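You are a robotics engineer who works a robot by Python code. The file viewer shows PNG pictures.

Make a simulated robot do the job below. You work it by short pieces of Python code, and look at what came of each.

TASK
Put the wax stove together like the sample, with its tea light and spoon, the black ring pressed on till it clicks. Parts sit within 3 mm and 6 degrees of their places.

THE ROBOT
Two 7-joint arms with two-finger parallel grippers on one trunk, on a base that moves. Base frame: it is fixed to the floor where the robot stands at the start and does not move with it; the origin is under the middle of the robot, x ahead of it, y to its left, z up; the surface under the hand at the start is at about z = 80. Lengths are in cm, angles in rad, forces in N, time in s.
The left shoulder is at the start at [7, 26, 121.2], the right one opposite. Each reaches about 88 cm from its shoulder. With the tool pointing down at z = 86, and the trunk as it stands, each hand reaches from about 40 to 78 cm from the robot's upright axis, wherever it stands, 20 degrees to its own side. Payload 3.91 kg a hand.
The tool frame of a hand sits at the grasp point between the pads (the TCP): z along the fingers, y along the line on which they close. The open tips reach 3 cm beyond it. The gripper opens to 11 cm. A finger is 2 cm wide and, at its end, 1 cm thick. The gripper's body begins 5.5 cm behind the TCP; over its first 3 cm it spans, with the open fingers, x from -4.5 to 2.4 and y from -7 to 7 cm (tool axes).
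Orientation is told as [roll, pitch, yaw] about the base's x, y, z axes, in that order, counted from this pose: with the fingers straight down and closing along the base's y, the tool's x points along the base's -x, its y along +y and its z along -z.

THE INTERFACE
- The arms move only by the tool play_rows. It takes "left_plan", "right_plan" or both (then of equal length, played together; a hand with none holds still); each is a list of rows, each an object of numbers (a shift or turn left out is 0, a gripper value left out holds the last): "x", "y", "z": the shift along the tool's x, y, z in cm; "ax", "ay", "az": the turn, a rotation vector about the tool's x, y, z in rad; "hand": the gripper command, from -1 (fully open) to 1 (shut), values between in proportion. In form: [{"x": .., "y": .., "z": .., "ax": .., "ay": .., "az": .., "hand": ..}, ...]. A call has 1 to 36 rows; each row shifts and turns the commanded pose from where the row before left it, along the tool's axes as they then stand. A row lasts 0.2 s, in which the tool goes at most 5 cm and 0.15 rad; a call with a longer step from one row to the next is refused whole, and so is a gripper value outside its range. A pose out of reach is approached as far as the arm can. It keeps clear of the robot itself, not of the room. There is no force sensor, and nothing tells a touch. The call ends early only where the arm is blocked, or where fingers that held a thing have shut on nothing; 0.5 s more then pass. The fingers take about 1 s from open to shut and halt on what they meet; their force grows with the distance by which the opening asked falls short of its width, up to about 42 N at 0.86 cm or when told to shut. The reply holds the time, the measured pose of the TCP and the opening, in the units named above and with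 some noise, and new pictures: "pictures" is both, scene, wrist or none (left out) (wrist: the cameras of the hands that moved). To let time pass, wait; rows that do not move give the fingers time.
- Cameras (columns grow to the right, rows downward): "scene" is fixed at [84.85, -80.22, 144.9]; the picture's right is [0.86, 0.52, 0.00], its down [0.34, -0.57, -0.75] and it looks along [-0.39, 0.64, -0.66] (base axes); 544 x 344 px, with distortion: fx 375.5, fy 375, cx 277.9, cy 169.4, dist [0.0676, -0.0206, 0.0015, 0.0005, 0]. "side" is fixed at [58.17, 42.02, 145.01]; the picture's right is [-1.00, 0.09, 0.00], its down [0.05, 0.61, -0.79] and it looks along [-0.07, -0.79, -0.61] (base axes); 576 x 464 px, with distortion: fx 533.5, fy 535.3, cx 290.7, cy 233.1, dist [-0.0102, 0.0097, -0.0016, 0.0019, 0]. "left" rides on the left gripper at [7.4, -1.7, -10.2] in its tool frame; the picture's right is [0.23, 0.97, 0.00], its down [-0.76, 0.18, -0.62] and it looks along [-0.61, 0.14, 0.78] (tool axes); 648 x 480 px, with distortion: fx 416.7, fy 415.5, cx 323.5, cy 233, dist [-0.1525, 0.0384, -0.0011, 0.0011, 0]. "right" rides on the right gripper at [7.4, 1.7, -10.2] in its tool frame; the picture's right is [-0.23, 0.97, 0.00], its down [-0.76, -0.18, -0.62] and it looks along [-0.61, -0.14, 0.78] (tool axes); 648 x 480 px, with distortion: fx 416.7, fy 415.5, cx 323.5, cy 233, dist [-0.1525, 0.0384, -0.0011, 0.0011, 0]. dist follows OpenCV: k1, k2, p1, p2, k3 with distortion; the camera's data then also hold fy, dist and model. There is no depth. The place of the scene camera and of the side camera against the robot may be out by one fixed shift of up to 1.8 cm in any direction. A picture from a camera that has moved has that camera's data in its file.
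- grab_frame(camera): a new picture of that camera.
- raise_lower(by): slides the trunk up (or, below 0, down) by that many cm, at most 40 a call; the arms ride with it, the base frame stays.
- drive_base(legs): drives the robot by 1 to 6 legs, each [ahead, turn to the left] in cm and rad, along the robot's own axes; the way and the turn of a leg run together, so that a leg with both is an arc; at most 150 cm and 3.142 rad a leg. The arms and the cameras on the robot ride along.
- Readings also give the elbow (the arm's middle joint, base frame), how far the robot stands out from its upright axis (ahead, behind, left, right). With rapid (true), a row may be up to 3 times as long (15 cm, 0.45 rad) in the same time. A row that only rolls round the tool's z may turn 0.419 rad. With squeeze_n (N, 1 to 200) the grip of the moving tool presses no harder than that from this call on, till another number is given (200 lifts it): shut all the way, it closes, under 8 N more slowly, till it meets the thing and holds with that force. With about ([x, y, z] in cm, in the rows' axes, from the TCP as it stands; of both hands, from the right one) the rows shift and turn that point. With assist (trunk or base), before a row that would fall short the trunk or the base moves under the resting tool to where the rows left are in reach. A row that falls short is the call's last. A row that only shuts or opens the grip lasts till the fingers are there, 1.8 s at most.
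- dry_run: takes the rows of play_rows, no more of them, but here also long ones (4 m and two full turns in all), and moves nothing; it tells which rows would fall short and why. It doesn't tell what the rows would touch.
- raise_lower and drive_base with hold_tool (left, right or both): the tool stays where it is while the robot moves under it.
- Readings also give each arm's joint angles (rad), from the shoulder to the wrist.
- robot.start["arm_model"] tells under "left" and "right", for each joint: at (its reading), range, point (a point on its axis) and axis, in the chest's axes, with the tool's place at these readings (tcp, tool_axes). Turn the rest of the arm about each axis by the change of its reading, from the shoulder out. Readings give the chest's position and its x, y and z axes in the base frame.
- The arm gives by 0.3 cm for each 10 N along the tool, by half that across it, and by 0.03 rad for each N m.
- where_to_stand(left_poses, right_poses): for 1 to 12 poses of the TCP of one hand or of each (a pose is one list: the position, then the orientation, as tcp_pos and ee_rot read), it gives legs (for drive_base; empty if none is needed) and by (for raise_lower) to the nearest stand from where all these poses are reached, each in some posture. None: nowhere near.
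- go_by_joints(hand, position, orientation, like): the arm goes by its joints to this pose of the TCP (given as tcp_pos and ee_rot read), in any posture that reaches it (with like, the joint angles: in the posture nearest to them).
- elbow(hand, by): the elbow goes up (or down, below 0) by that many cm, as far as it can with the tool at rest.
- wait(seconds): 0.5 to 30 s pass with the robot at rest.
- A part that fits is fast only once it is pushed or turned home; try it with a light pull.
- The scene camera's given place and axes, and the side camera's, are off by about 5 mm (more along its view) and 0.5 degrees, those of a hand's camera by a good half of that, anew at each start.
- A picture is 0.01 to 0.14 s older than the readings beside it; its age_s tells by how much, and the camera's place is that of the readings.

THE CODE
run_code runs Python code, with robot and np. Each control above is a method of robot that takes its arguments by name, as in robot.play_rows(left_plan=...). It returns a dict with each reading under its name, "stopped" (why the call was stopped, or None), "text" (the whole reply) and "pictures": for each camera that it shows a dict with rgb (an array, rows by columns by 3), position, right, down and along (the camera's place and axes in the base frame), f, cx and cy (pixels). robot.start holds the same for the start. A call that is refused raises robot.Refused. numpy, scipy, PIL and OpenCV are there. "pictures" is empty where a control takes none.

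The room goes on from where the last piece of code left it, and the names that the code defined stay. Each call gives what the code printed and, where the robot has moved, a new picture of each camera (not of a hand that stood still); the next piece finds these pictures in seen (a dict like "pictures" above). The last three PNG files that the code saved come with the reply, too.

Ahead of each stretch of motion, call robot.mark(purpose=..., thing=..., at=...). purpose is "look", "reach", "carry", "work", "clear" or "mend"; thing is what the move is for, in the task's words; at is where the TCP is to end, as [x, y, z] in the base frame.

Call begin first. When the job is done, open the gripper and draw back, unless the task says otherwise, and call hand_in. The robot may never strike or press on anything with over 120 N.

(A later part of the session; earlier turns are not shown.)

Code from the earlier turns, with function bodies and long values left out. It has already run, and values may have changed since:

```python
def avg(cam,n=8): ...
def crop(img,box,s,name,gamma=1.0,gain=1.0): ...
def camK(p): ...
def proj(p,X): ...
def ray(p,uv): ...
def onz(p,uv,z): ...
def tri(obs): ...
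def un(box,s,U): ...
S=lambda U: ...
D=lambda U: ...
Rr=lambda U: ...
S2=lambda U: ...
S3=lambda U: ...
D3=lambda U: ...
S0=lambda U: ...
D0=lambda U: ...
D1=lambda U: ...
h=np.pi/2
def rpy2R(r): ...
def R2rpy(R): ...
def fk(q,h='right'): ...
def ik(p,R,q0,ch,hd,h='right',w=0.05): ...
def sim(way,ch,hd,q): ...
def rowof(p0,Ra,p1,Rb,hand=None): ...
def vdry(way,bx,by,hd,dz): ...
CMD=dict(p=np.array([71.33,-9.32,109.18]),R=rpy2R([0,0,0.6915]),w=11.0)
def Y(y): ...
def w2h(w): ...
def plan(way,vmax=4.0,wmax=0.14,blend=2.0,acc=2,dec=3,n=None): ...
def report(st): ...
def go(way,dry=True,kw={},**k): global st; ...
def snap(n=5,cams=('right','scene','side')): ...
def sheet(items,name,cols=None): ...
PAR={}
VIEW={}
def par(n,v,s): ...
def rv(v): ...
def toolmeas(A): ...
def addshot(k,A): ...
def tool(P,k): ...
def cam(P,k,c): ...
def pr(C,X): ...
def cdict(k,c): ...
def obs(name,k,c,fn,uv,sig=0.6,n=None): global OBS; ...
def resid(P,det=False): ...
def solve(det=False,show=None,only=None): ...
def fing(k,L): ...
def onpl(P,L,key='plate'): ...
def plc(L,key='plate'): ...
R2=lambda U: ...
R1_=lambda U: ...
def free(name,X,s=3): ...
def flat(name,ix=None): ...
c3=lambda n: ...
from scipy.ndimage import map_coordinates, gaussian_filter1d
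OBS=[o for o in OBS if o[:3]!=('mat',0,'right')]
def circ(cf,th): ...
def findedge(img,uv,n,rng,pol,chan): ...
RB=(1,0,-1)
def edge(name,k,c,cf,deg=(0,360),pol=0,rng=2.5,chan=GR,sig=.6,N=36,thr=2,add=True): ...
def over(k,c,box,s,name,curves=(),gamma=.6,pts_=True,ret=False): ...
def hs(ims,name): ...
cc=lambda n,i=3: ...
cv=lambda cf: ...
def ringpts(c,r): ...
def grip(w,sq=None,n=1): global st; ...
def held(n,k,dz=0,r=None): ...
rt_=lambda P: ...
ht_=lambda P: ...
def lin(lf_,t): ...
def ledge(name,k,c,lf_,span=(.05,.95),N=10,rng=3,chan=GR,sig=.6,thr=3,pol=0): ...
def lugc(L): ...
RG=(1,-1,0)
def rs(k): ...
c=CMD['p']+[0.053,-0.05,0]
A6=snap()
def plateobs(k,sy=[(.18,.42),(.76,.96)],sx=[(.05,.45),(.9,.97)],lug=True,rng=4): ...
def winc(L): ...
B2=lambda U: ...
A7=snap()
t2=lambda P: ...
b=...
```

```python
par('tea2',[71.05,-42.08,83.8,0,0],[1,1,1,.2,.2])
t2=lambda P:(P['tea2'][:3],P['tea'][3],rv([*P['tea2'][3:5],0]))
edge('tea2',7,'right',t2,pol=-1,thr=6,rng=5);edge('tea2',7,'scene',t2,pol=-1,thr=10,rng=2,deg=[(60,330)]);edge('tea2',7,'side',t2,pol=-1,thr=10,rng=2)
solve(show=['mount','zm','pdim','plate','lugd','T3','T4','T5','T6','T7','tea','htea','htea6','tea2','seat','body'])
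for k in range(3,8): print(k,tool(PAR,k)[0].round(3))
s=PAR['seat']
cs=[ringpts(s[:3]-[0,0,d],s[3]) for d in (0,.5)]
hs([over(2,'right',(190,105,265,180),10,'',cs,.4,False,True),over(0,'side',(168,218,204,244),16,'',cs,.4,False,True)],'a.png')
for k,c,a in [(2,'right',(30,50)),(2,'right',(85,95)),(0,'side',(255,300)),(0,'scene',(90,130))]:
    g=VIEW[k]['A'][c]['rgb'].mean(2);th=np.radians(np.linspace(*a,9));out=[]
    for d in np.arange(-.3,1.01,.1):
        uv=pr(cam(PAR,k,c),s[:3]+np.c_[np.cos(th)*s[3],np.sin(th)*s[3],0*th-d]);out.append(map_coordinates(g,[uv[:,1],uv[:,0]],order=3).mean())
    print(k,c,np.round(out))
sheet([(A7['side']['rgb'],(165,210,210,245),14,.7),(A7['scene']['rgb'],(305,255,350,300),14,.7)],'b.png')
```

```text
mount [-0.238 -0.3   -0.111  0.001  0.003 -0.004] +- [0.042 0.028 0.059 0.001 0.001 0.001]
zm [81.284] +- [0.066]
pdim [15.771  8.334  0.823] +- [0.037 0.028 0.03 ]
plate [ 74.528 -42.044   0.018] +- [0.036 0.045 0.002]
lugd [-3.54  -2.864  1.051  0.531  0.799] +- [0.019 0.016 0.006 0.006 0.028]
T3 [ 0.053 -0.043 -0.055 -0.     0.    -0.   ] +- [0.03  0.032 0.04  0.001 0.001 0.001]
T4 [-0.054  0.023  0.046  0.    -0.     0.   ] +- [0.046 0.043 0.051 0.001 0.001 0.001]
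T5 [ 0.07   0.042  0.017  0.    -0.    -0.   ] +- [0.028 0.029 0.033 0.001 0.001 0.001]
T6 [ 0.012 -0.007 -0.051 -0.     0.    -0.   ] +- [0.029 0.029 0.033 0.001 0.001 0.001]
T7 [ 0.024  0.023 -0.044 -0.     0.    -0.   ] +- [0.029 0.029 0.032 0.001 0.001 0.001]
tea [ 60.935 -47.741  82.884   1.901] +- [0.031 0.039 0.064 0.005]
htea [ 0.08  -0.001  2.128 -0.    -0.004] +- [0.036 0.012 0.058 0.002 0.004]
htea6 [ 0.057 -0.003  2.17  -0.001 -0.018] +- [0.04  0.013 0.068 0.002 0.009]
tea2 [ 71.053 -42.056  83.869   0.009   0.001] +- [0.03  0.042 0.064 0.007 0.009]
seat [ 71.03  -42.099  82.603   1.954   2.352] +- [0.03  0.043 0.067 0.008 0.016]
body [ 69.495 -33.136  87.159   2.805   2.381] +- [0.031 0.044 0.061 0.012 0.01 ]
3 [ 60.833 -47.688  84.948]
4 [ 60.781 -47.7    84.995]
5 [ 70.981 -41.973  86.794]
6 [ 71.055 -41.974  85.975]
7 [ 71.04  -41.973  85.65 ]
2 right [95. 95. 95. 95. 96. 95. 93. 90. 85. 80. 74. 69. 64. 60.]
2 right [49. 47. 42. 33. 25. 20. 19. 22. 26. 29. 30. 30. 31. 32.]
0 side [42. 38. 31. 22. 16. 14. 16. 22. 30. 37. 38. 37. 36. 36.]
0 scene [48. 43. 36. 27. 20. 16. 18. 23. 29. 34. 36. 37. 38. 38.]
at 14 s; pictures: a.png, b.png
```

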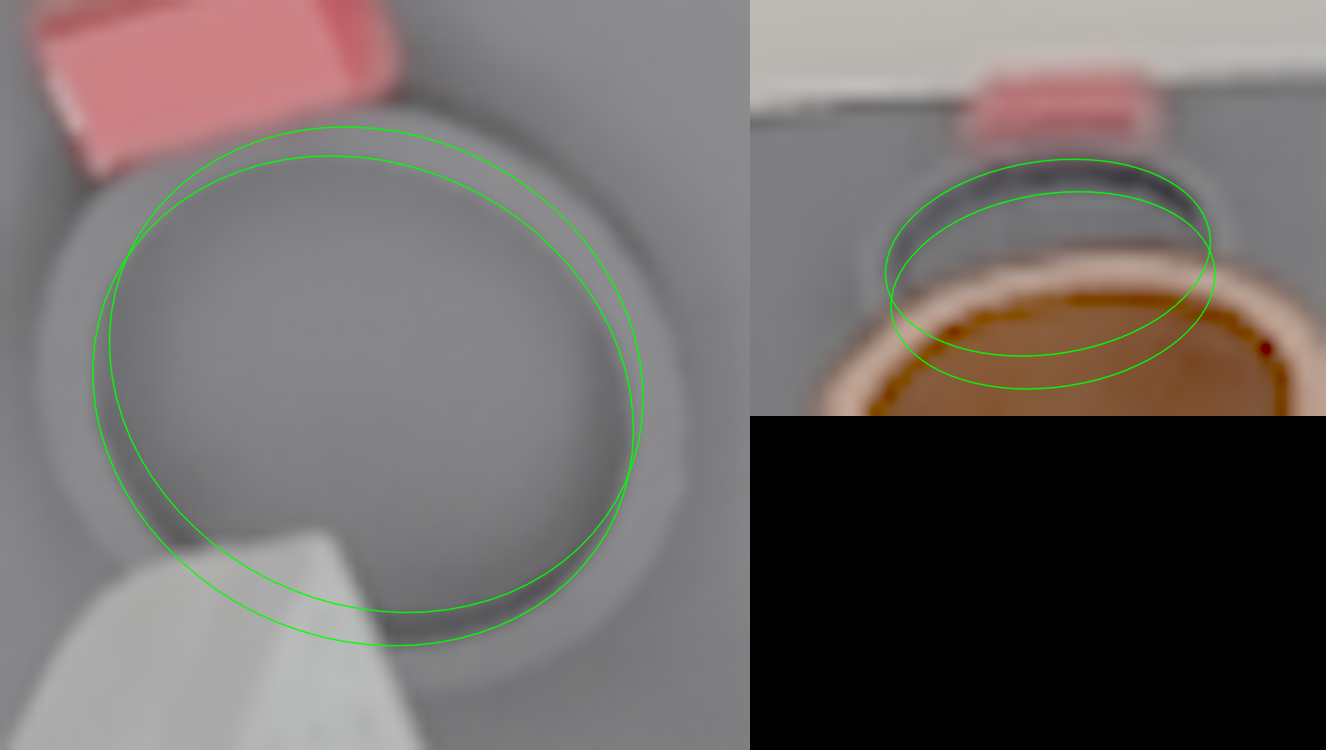

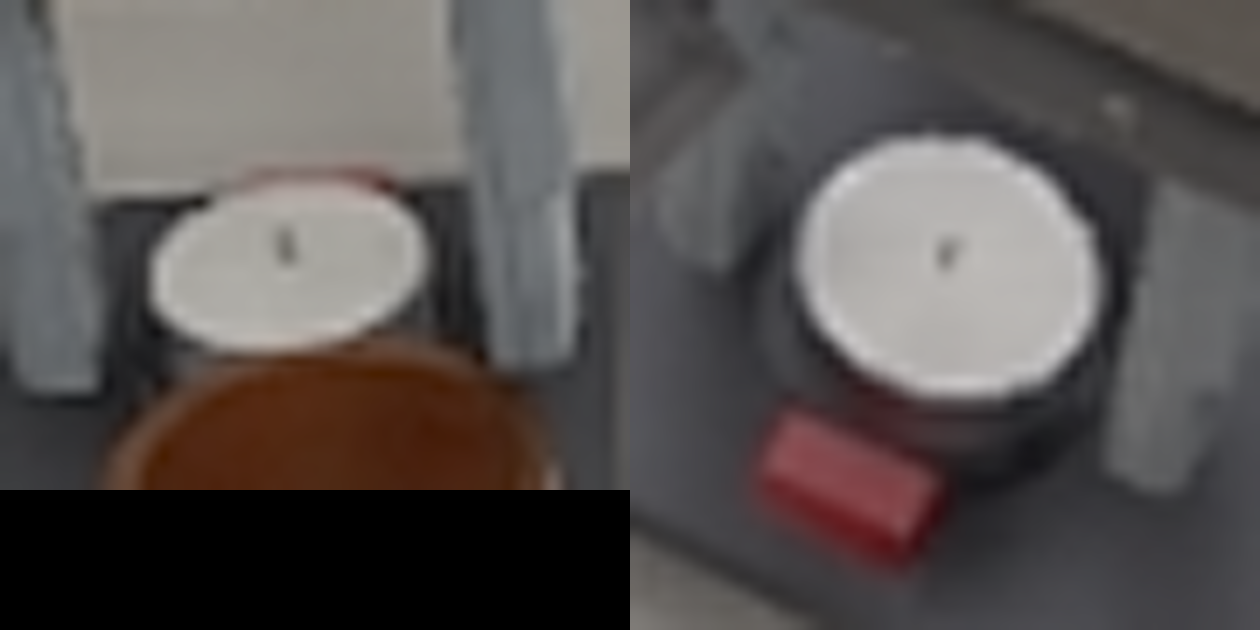

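```python
b=PAR['body'][:2]+[0.04,-0.08];yb=np.pi+PAR['win'][0]
robot.mark(purpose='reach',thing='copper stove body',at=[float(b[0]),float(b[1]),87.0])
go([([71.09,-42.08,92.2],None,6.6),([b[0],b[1],92.2],Y(yb),7.6),([b[0],b[1],87.1],None,7.6)],vmax=3.3,blend=[3,2.2])
A8=snap();addshot(8,A8);par('T8',np.zeros(6),[.07]*3+[.001]*3)
over(8,'right',(130,20,530,320),3,'a.png',[cv(cc('body')),cv(cc('body',4)),winc([(-1,1),(-1,0),(1,0),(1,1)])(PAR)],gamma=.6)
```

```text
8 rows
stopped: None | t 15.9 | cmd [ 69.54 -33.22  87.1 ] [0.    0.    1.731] | meas [69.28, -33.22, 86.97] [0.006, -0.001, 1.729] d [-0.26 -0.   -0.13] w 7.47 
 q [0.679, 1.819, -1.269, 1.824, -0.972, 0.054, 0.588] chest [9.17, 3.14, 121.18] elbow [52.65, -43.15, 126.76]
at 16 s; pictures: scene, right, side, a.png
```

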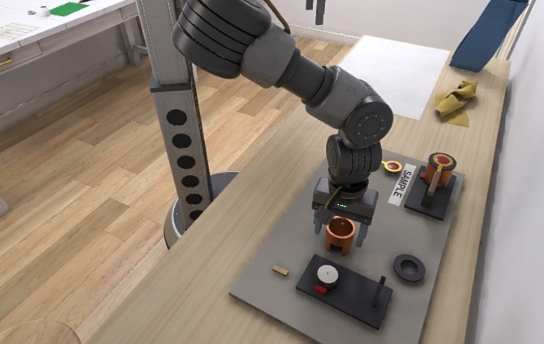

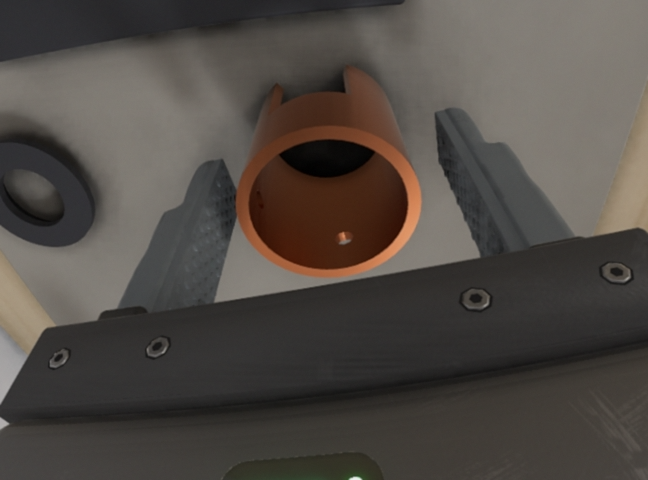

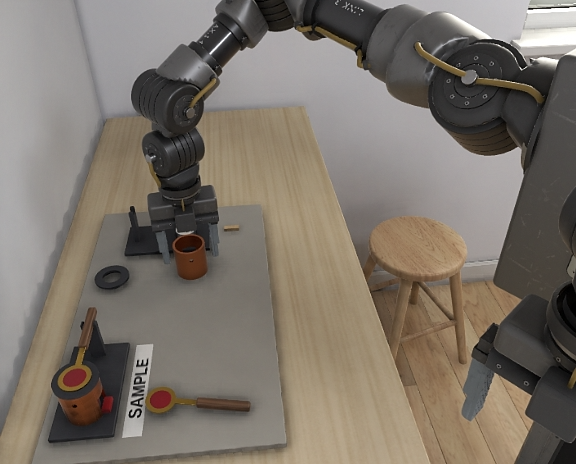

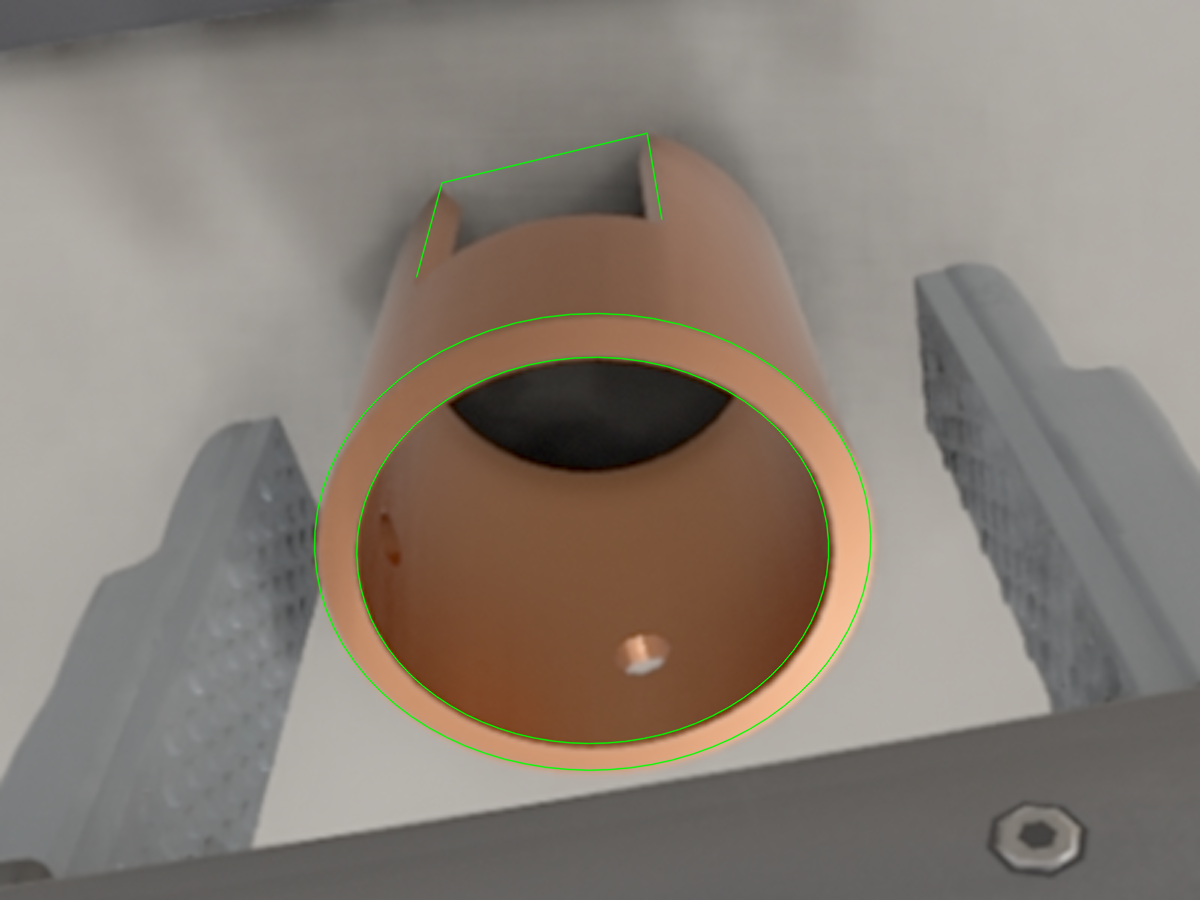

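```python
bb=lambda i:(lambda P:(np.r_[P['body'][:2],P['zm']],P['body'][i]))
edge('body',8,'right',cc('body',4),pol=1,chan=(1,0,0),thr=5,rng=3)
edge('bodyo',8,'right',cc('body',3),pol=-1,chan=RB,deg=(30,200),thr=5,rng=3)
edge('bodyb',8,'right',bb(4),pol=1,chan=(1,0,0),deg=(50,140),thr=3,rng=3)
solve(show=['mount','zm','pdim','T8','body']);rs(8)
p,R=tool(PAR,8);print(p.round(2),R2rpy(R).round(4),'body in tool',(R.T@(PAR['body'][:3]-p)).round(3))
grip(0,25)
A9=snap();addshot(9,A9);par('T9',np.zeros(6),[.07]*3+[.001]*3)
crop(A9['right']['rgb'],(230,45,430,175),7,'a.png',.6)
crop(A9['right']['rgb'],(0,125,110,260),8,'b.png',.45)
```

```text
mount [-0.228 -0.297 -0.101  0.001  0.003 -0.004] +- [0.04  0.026 0.058 0.001 0.001 0.001]
zm [81.266] +- [0.064]
pdim [15.775  8.336  0.844] +- [0.037 0.028 0.028]
T8 [ 0.023  0.023 -0.07   0.001 -0.     0.   ] +- [0.029 0.034 0.038 0.001 0.001 0.001]
body [ 69.49  -33.155  87.191   2.79    2.387] +- [0.029 0.041 0.059 0.009 0.007]
  body right n=36 rms=0.16 mean=-0.07
  bodyo right n=17 rms=0.16 mean=0.10
  bodyb right n=9 rms=0.19 mean=0.17
[ 69.35 -33.2   87.02] [ 0.0043 -0.001   1.7296] body in tool [-0.019 -0.143 -0.174]
stopped: None | t 17.3 | cmd [ 69.54 -33.22  87.1 ] [0.    0.    1.731] | meas [69.39, -33.32, 87.23] [0.002, -0.003, 1.731] d [-0.15 -0.1   0.13] w 5.6 
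 q [0.679, 1.82, -1.269, 1.826, -0.967, 0.054, 0.586] chest [9.19, 3.16, 121.18] elbow [52.37, -43.31, 126.85]
at 17 s; pictures: scene, right, side, a.png, b.png
```

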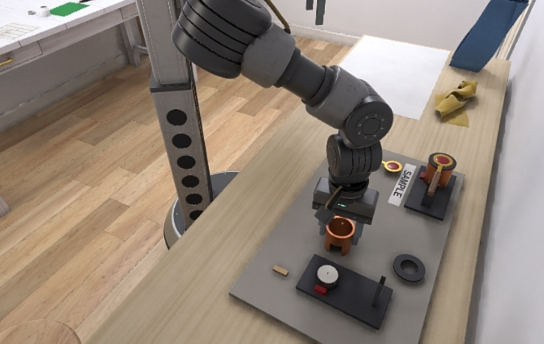

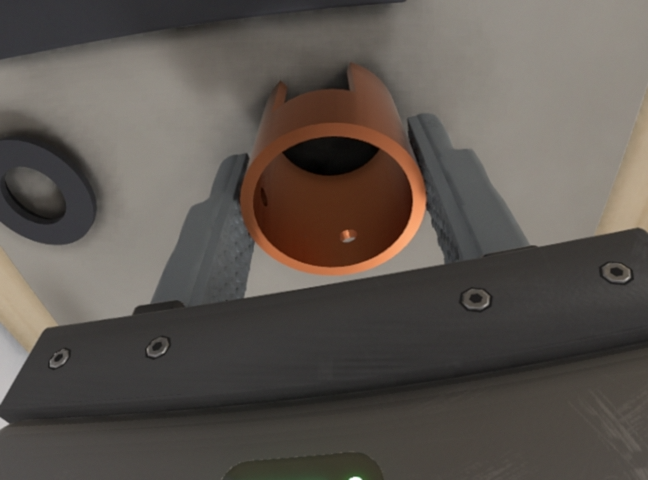

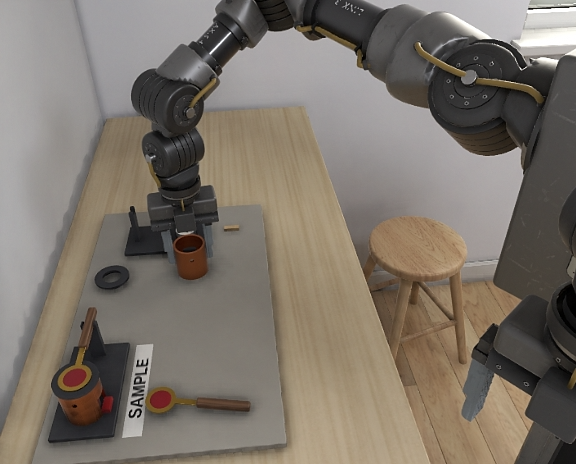

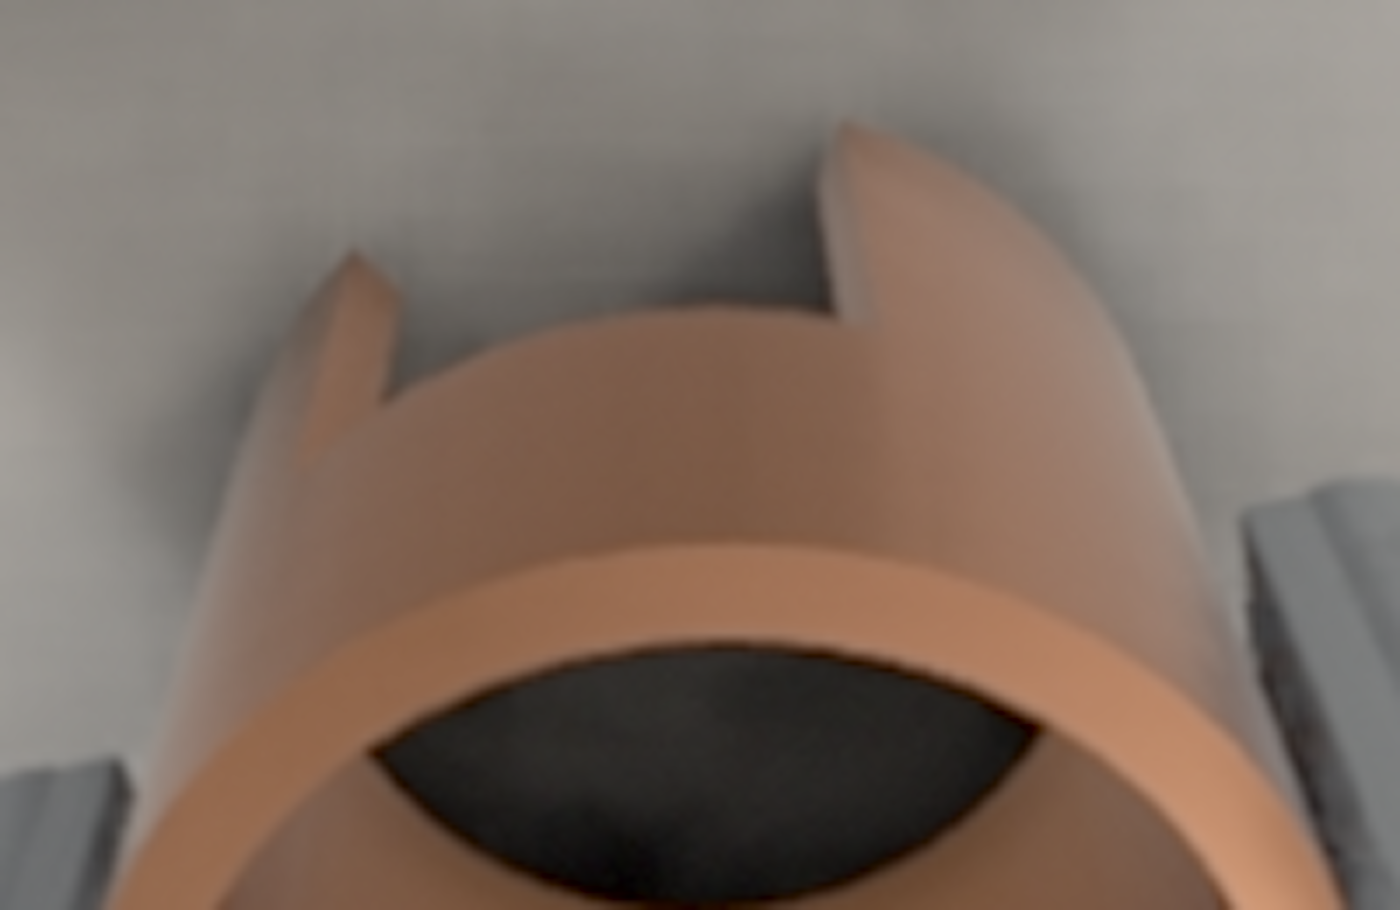

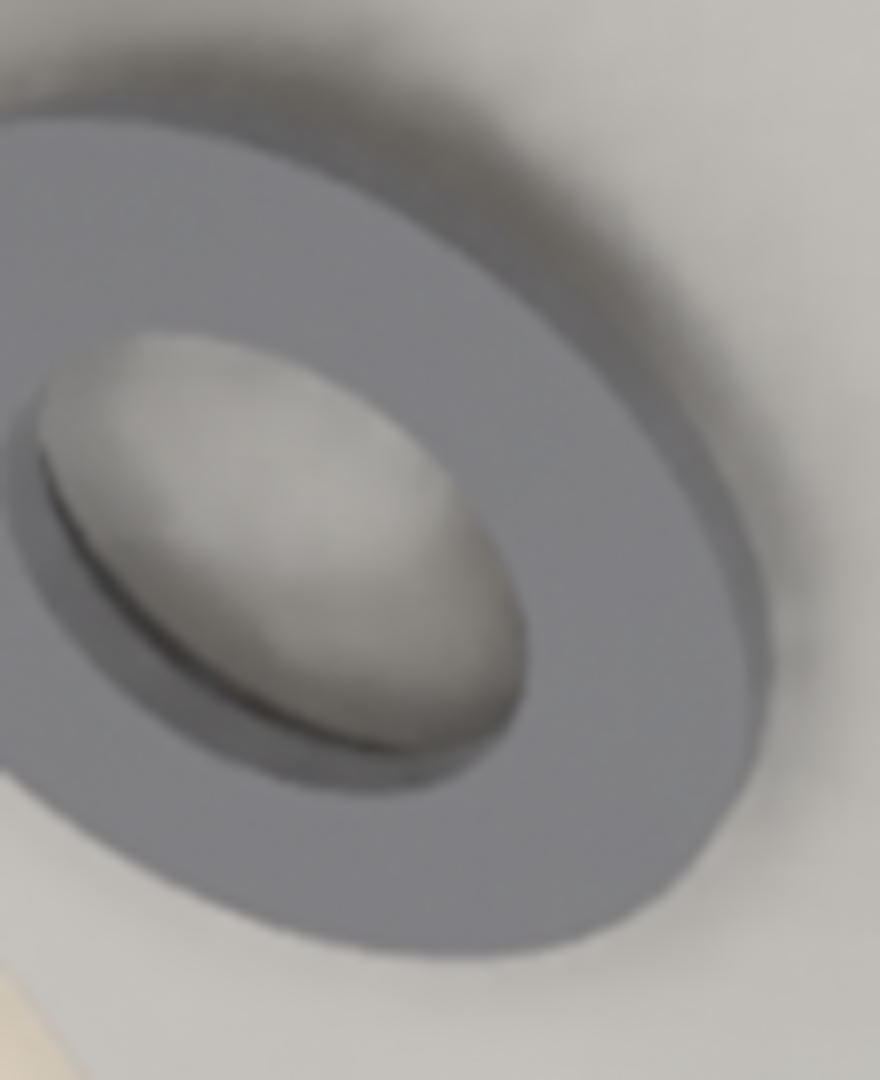

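```python
par('hbody',[0,0,-0.05,0,0],[.3,.3,.15,.003,.01]);par('hwin',[0.0],.3)
ro_=lambda P:P['body'][3];ri_=lambda P:P['body'][4];hb_=lambda P:P['zm'][0]-P['body'][2]
def hwinc(n,k,L):
    def f(P):
        c,_,Rh=held(n,k,hb_,ro_)(P);a=R2rpy(VIEW[k]['R'])[2]+np.pi+P['hwin'][0]
        return c+np.array([[ro_(P)*np.cos(a+s*P['win'][1]),ro_(P)*np.sin(a+s*P['win'][1]),z*P['win'][2]] for s,z in L])@Rh.T
    return f
def bodyobs(n,k,fixed=True):
    edge('hbody',k,'right',held(n,k,0,ri_),pol=1,chan=(1,0,0),thr=5,rng=3)
    edge('hbodyo',k,'right',held(n,k,0,ro_),pol=-1,chan=RB,deg=(30,170),thr=5,rng=3)
    edge('hbodyb',k,'right',held(n,k,hb_,ri_),pol=1,chan=RB,deg=(55,135),thr=2,rng=3)
    edge('hbodyw',k,'right',held(n,k,lambda P:hb_(P)+P['win'][2],ro_),pol=-1,chan=RB,deg=(258,295),thr=2,rng=3,N=60)
    if fixed:
        edge('hbody',k,'scene',held(n,k,0,ri_),pol=1,chan=(1,0,0),thr=8,rng=1.6);edge('hbody',k,'side',held(n,k,0,ri_),pol=1,chan=(1,0,0),thr=8,rng=1.6)
W9=lambda U:un((230,45),7,U)
obs('hwin',9,'right',hwinc('hbody',9,[(-1,0),(-1,1),(1,0),(1,1)]),[W9((843,118)),W9((876,327)),W9((355,247)),W9((299,474))],.8)
for it in range(2):
    bodyobs('hbody',9);solve(only=['hbody','hwin','win','T9'],show=None if it else [])
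rs(9)
yp=h+PAR['plate'][2]-PAR['hwin'][0]
p,R=tool(PAR,9);bt=R.T@(held('hbody',9,hb_,ro_)(PAR)[0]-p);print('bottom in tool',bt.round(3),'yaw',yp)
tgt=PAR['seat'][:2]-(Y(yp)@bt)[:2]+[0.03,-0.06];print(tgt)
robot.mark(purpose='carry',thing='copper stove body',at=[float(tgt[0]),float(tgt[1]),88.1])
c=CMD['p'].copy()
go([([c[0],c[1],92.8],None,None),([tgt[0],tgt[1],92.8],Y(yp),None),([tgt[0],tgt[1],89.45],None,None)],vmax=2.6,blend=[3,1.6],dec=5)
A10=snap();addshot(10,A10);par('T10',np.zeros(6),[.07]*3+[.001]*3)
over(10,'right',(130,0,530,300),3,'a.png',[cv(held('hbody',10,0,ri_)),cv(cc('seat',4)),lugc([(-1,-1,1),(1,-1,1),(1,1,1),(-1,1,1),(-1,-1,1)])(PAR)],gamma=.5)
```

```text
hbody [ 0.018  0.005 -0.147 -0.001  0.004] +- [0.009 0.005 0.012 0.002 0.002]
hwin [0.02] +- [0.006]
win [-1.409  0.515  3.352] +- [0.01  0.005 0.025]
T9 [ 0.058  0.094 -0.109 -0.    -0.     0.   ] +- [0.021 0.025 0.025 0.001 0.001 0.001]
  hwin right n=4 rms=0.59 mean=-0.34
  hbody right n=36 rms=0.21 mean=-0.16
  hbodyo right n=14 rms=0.15 mean=0.04
  hbodyb right n=8 rms=0.33 mean=0.29
  hbodyw right n=7 rms=0.19 mean=0.17
  hbody scene n=33 rms=0.27 mean=0.18
  hbody side n=36 rms=0.36 mean=-0.06
bottom in tool [0.04  0.008 5.778] yaw 1.5686192238334717
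[ 71.07239957 -42.11808224]
10 rows
stopped: None | t 20.5 | cmd [ 71.07 -42.12  89.45] [0.    0.    1.569] | meas [70.85, -42.0, 89.31] [0.001, 0.0, 1.57] d [-0.22  0.12 -0.14] w 5.6 
 q [0.705, 1.894, -1.347, 1.593, -0.951, 0.23, 0.499] chest [9.15, 3.38, 121.0] elbow [50.51, -44.02, 128.38]
at 21 s; pictures: scene, right, side, a.png
```

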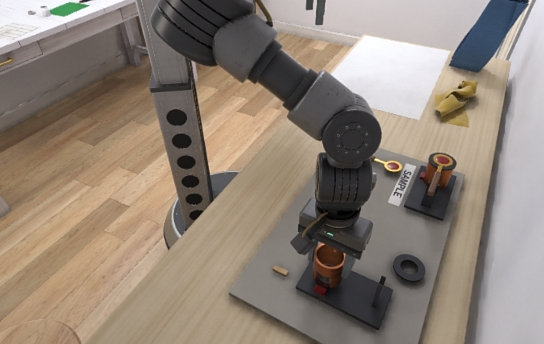

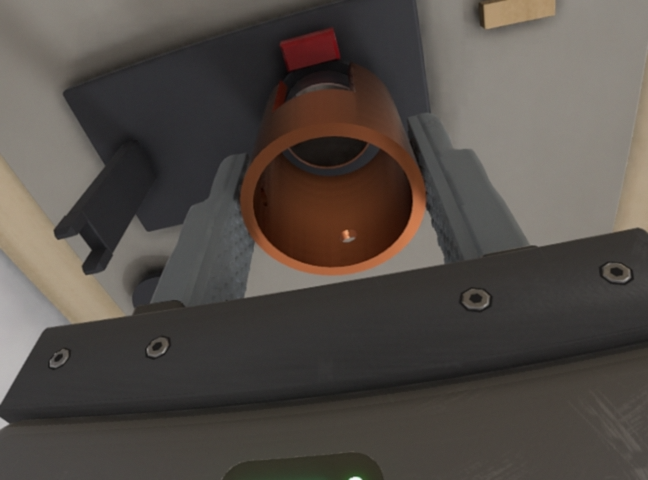

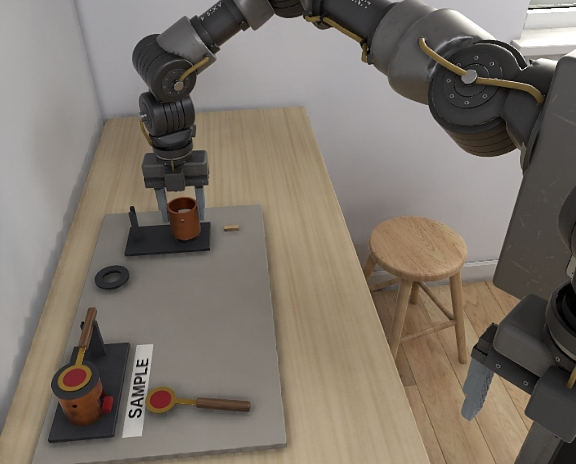

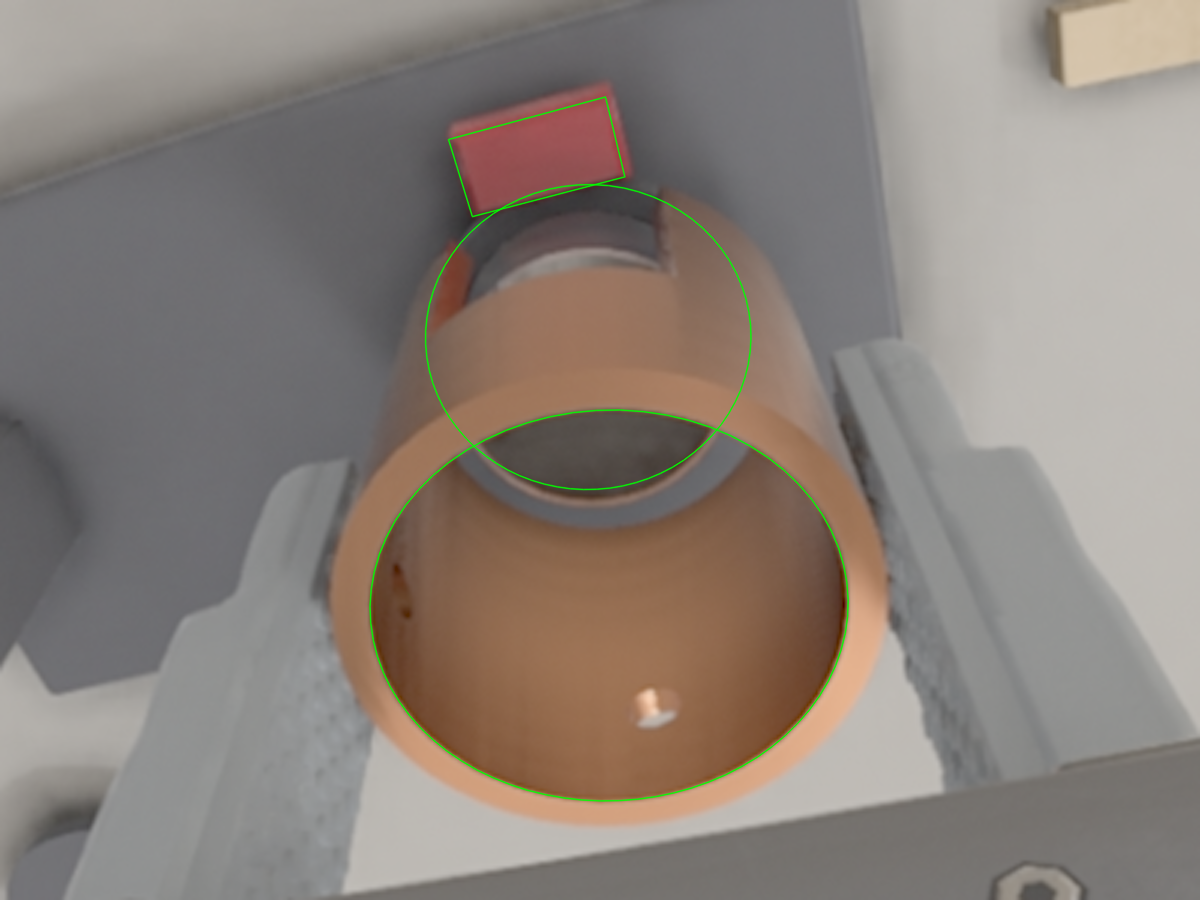

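```python
for it in range(2):
    plateobs(10,sy=[(.84,.97)],sx=[(.05,.45),(.88,.97)]);bodyobs('hbody',10)
    edge('tea2',10,'right',t2,pol=-1,thr=3,rng=2.5,deg=(235,305),N=60)
    solve(show=['mount','zm','pdim','body','seat','tea2','hbody','hwin','win','T9','T10'] if it else [])
rs(10)
b=held('hbody',10,hb_,ro_)(PAR)[0];print('body bottom',b.round(3),'top',held('hbody',10,0,ro_)(PAR)[0].round(3),'seat',PAR['seat'][:3].round(3),'tool',tool(PAR,10)[0].round(3))
wc=hwinc('hbody',10,[(-1,0),(1,0)])(PAR);print('win mid',wc.mean(0).round(3),'lug',lugc([(0,1,1)])(PAR).round(3))
over(10,'right',(250,20,410,190),7,'a.png',[cv(held('hbody',10,hb_,ro_)),cv(t2),hwinc('hbody',10,[(-1,1),(-1,0),(1,0),(1,1)])(PAR),lugc([(-1,-1,1),(1,-1,1),(1,1,1),(-1,1,1),(-1,-1,1)])(PAR)],gamma=.5,pts_=False)
crop(A10['right']['rgb'],(260,20,380,120),10,'b.png',.5)
sheet([(A10['right']['rgb'],(330,220,366,252),16,.7),(A10['side']['rgb'],(160,190,210,245),14,.7)],'c.png')
```

```text
mount [-0.242 -0.304 -0.085  0.001  0.003 -0.004] +- [0.039 0.024 0.055 0.001 0.001 0.001]
zm [81.247] +- [0.06]
pdim [15.775  8.331  0.854] +- [0.036 0.028 0.028]
body [ 69.478 -33.162  87.185   2.784   2.389] +- [0.027 0.039 0.056 0.008 0.006]
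seat [ 71.026 -42.097  82.597   1.955   2.352] +- [0.026 0.04  0.062 0.008 0.016]
tea2 [ 71.049 -42.053  83.864   0.009  -0.   ] +- [0.026 0.039 0.059 0.007 0.008]
hbody [ 0.008  0.    -0.127 -0.001  0.002] +- [0.033 0.012 0.053 0.002 0.002]
hwin [0.021] +- [0.006]
win [-1.407  0.515  3.357] +- [0.01  0.005 0.024]
T9 [ 0.041  0.083 -0.098 -0.    -0.     0.   ] +- [0.031 0.034 0.034 0.001 0.001 0.001]
T10 [ 0.05   0.002  0.028  0.     0.    -0.   ] +- [0.025 0.025 0.029 0.001 0.001 0.001]
  pl+y right n=2 rms=0.09 mean=-0.09
  pl+x right n=8 rms=0.04 mean=0.02
  lug+y right n=7 rms=0.15 mean=0.14
  lug+x right n=4 rms=0.43 mean=0.28
  lug-x right n=3 rms=0.21 mean=-0.16
  lug-y right n=7 rms=0.09 mean=-0.02
  hbody right n=36 rms=0.14 mean=-0.05
  hbodyo right n=14 rms=0.08 mean=0.04
  hbodyb right n=8 rms=0.30 mean=-0.29
  hbodyw right n=6 rms=0.32 mean=0.27
  hbody scene n=28 rms=0.21 mean=0.02
  hbody side n=30 rms=0.51 mean=-0.22
  tea2 right n=12 rms=0.09 mean=0.04
body bottom [ 70.933 -41.993  83.613] top [ 70.948 -41.976  89.551] seat [ 71.026 -42.097  82.597] tool [ 70.948 -41.969  89.425]
win mid [ 70.98  -44.416  83.62 ] lug [[ 71.029 -44.437  82.896]]
at 21 s; pictures: a.png, b.png, c.png
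```

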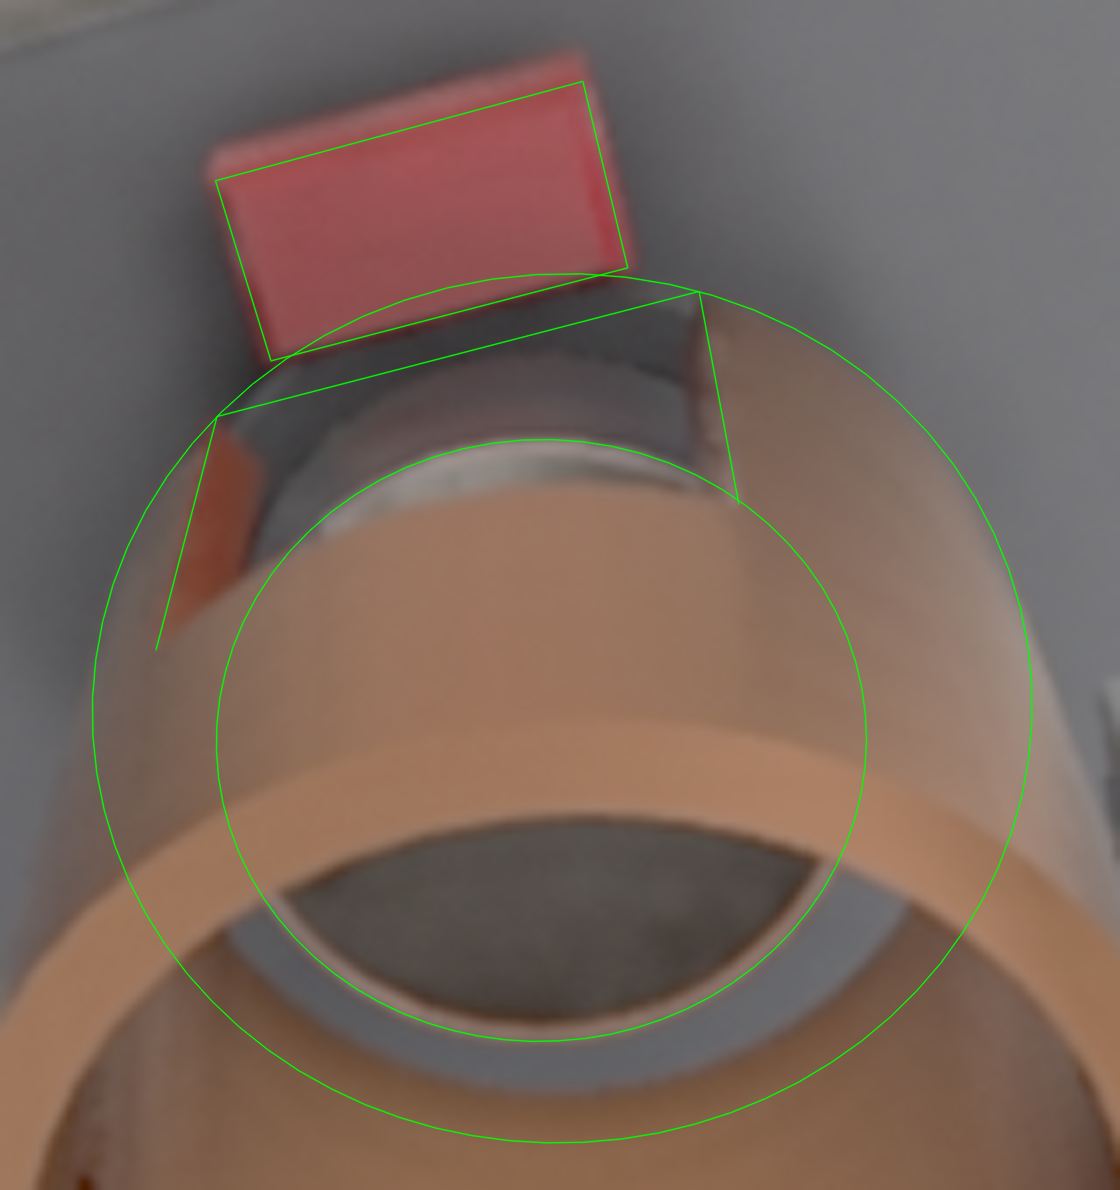

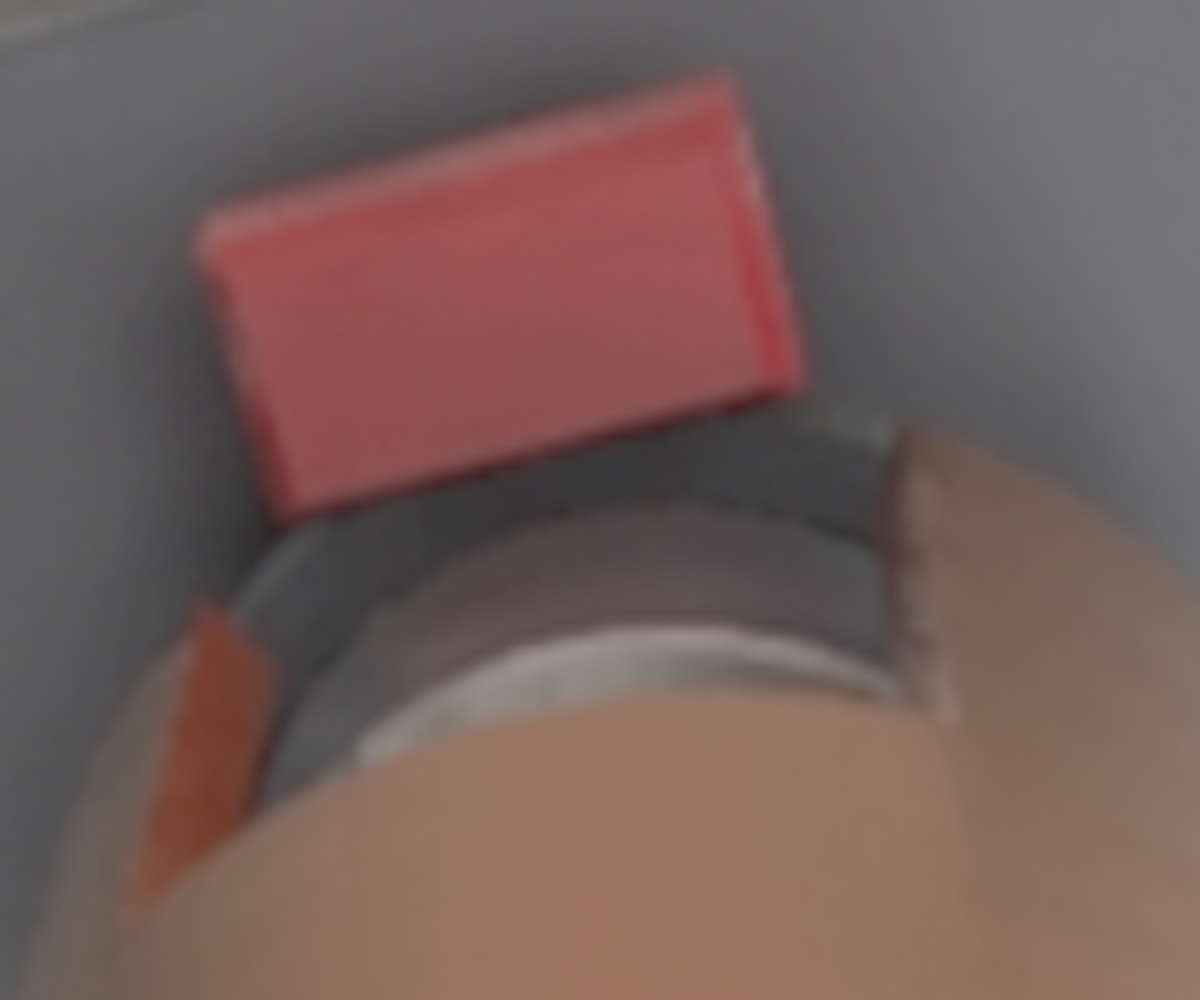

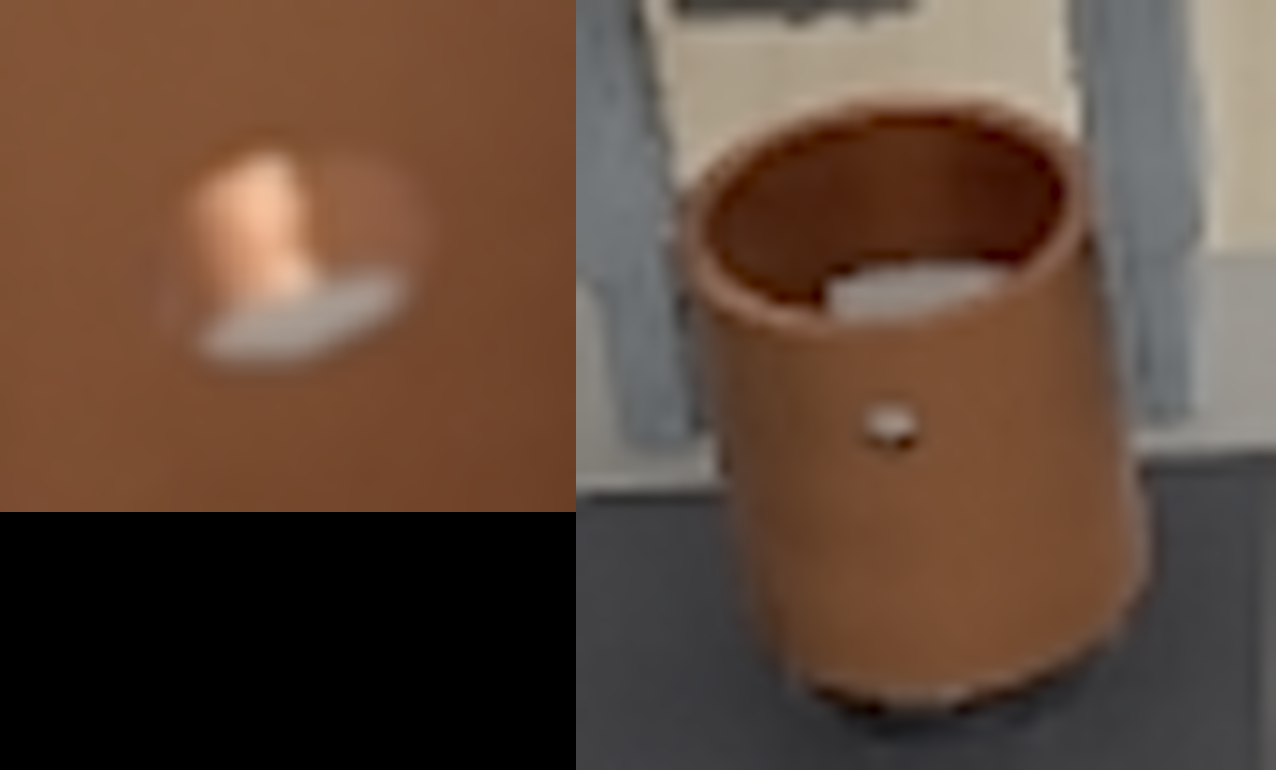

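```python
c=CMD['p']+[0.085,-0.095,0]
go([(c+[0,0,-0.3],None,None),(c+[0,0,-0.8],None,None)],vmax=0.35,blend=0.05,acc=1,dec=1)
def bodyshot(k,n='hbody'):
    A=snap();addshot(k,A);par('T%d'%k,np.zeros(6),[.07]*3+[.001]*3)
    if n!='hbody': par(n,PAR['hbody'],[.3,.3,.3,.005,.03])
    for it in range(2):
        plateobs(k,sy=[(.84,.97)],sx=[(.05,.45),(.9,.97)]);bodyobs(n,k)
        solve(only=['T%d'%k]+([n] if n!='hbody' else []),show=None if it else [])
    rs(k)
    b=held(n,k,hb_,ro_)(PAR)[0];print('body bottom',b.round(3),'top',held(n,k,0,ro_)(PAR)[0].round(3),'seat',PAR['seat'][:3].round(3),'tool',tool(PAR,k)[0].round(3))
    return A,b
A11,b=bodyshot(11)
crop(A11['right']['rgb'],(250,20,410,190),7,'a.png',.5)
```

```text
4 rows
stopped: None | t 21.6 | cmd [ 71.16 -42.21  88.65] [0.    0.    1.569] | meas [71.06, -42.24, 88.6] [0.001, 0.0, 1.57] d [-0.1  -0.03 -0.05] w 5.6 
 q [0.703, 1.88, -1.367, 1.58, -0.932, 0.23, 0.496] chest [9.15, 3.38, 121.0] elbow [50.84, -44.17, 128.17]
T11 [-0.028  0.002  0.074 -0.     0.    -0.   ] +- [0.01  0.009 0.017 0.001 0.001 0.001]
  pl+y right n=2 rms=0.11 mean=-0.10
  pl+x right n=8 rms=0.08 mean=-0.03
  lug+y right n=7 rms=0.14 mean=0.10
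  lug+x right n=4 rms=0.66 mean=0.55
  lug-x right n=3 rms=0.30 mean=-0.30
  lug-y right n=7 rms=0.15 mean=-0.04
  hbody right n=36 rms=0.16 mean=-0.08
  hbodyo right n=14 rms=0.07 mean=0.04
  hbodyb right n=7 rms=0.95 mean=-0.16
  hbodyw right n=6 rms=0.23 mean=0.08
  hbody scene n=28 rms=0.16 mean=0.04
  hbody side n=31 rms=0.53 mean=-0.21
body bottom [ 71.027 -42.128  82.915] top [ 71.043 -42.116  88.853] seat [ 71.026 -42.097  82.597] tool [ 71.044 -42.108  88.727]
at 22 s; pictures: scene, right, side, a.png
```

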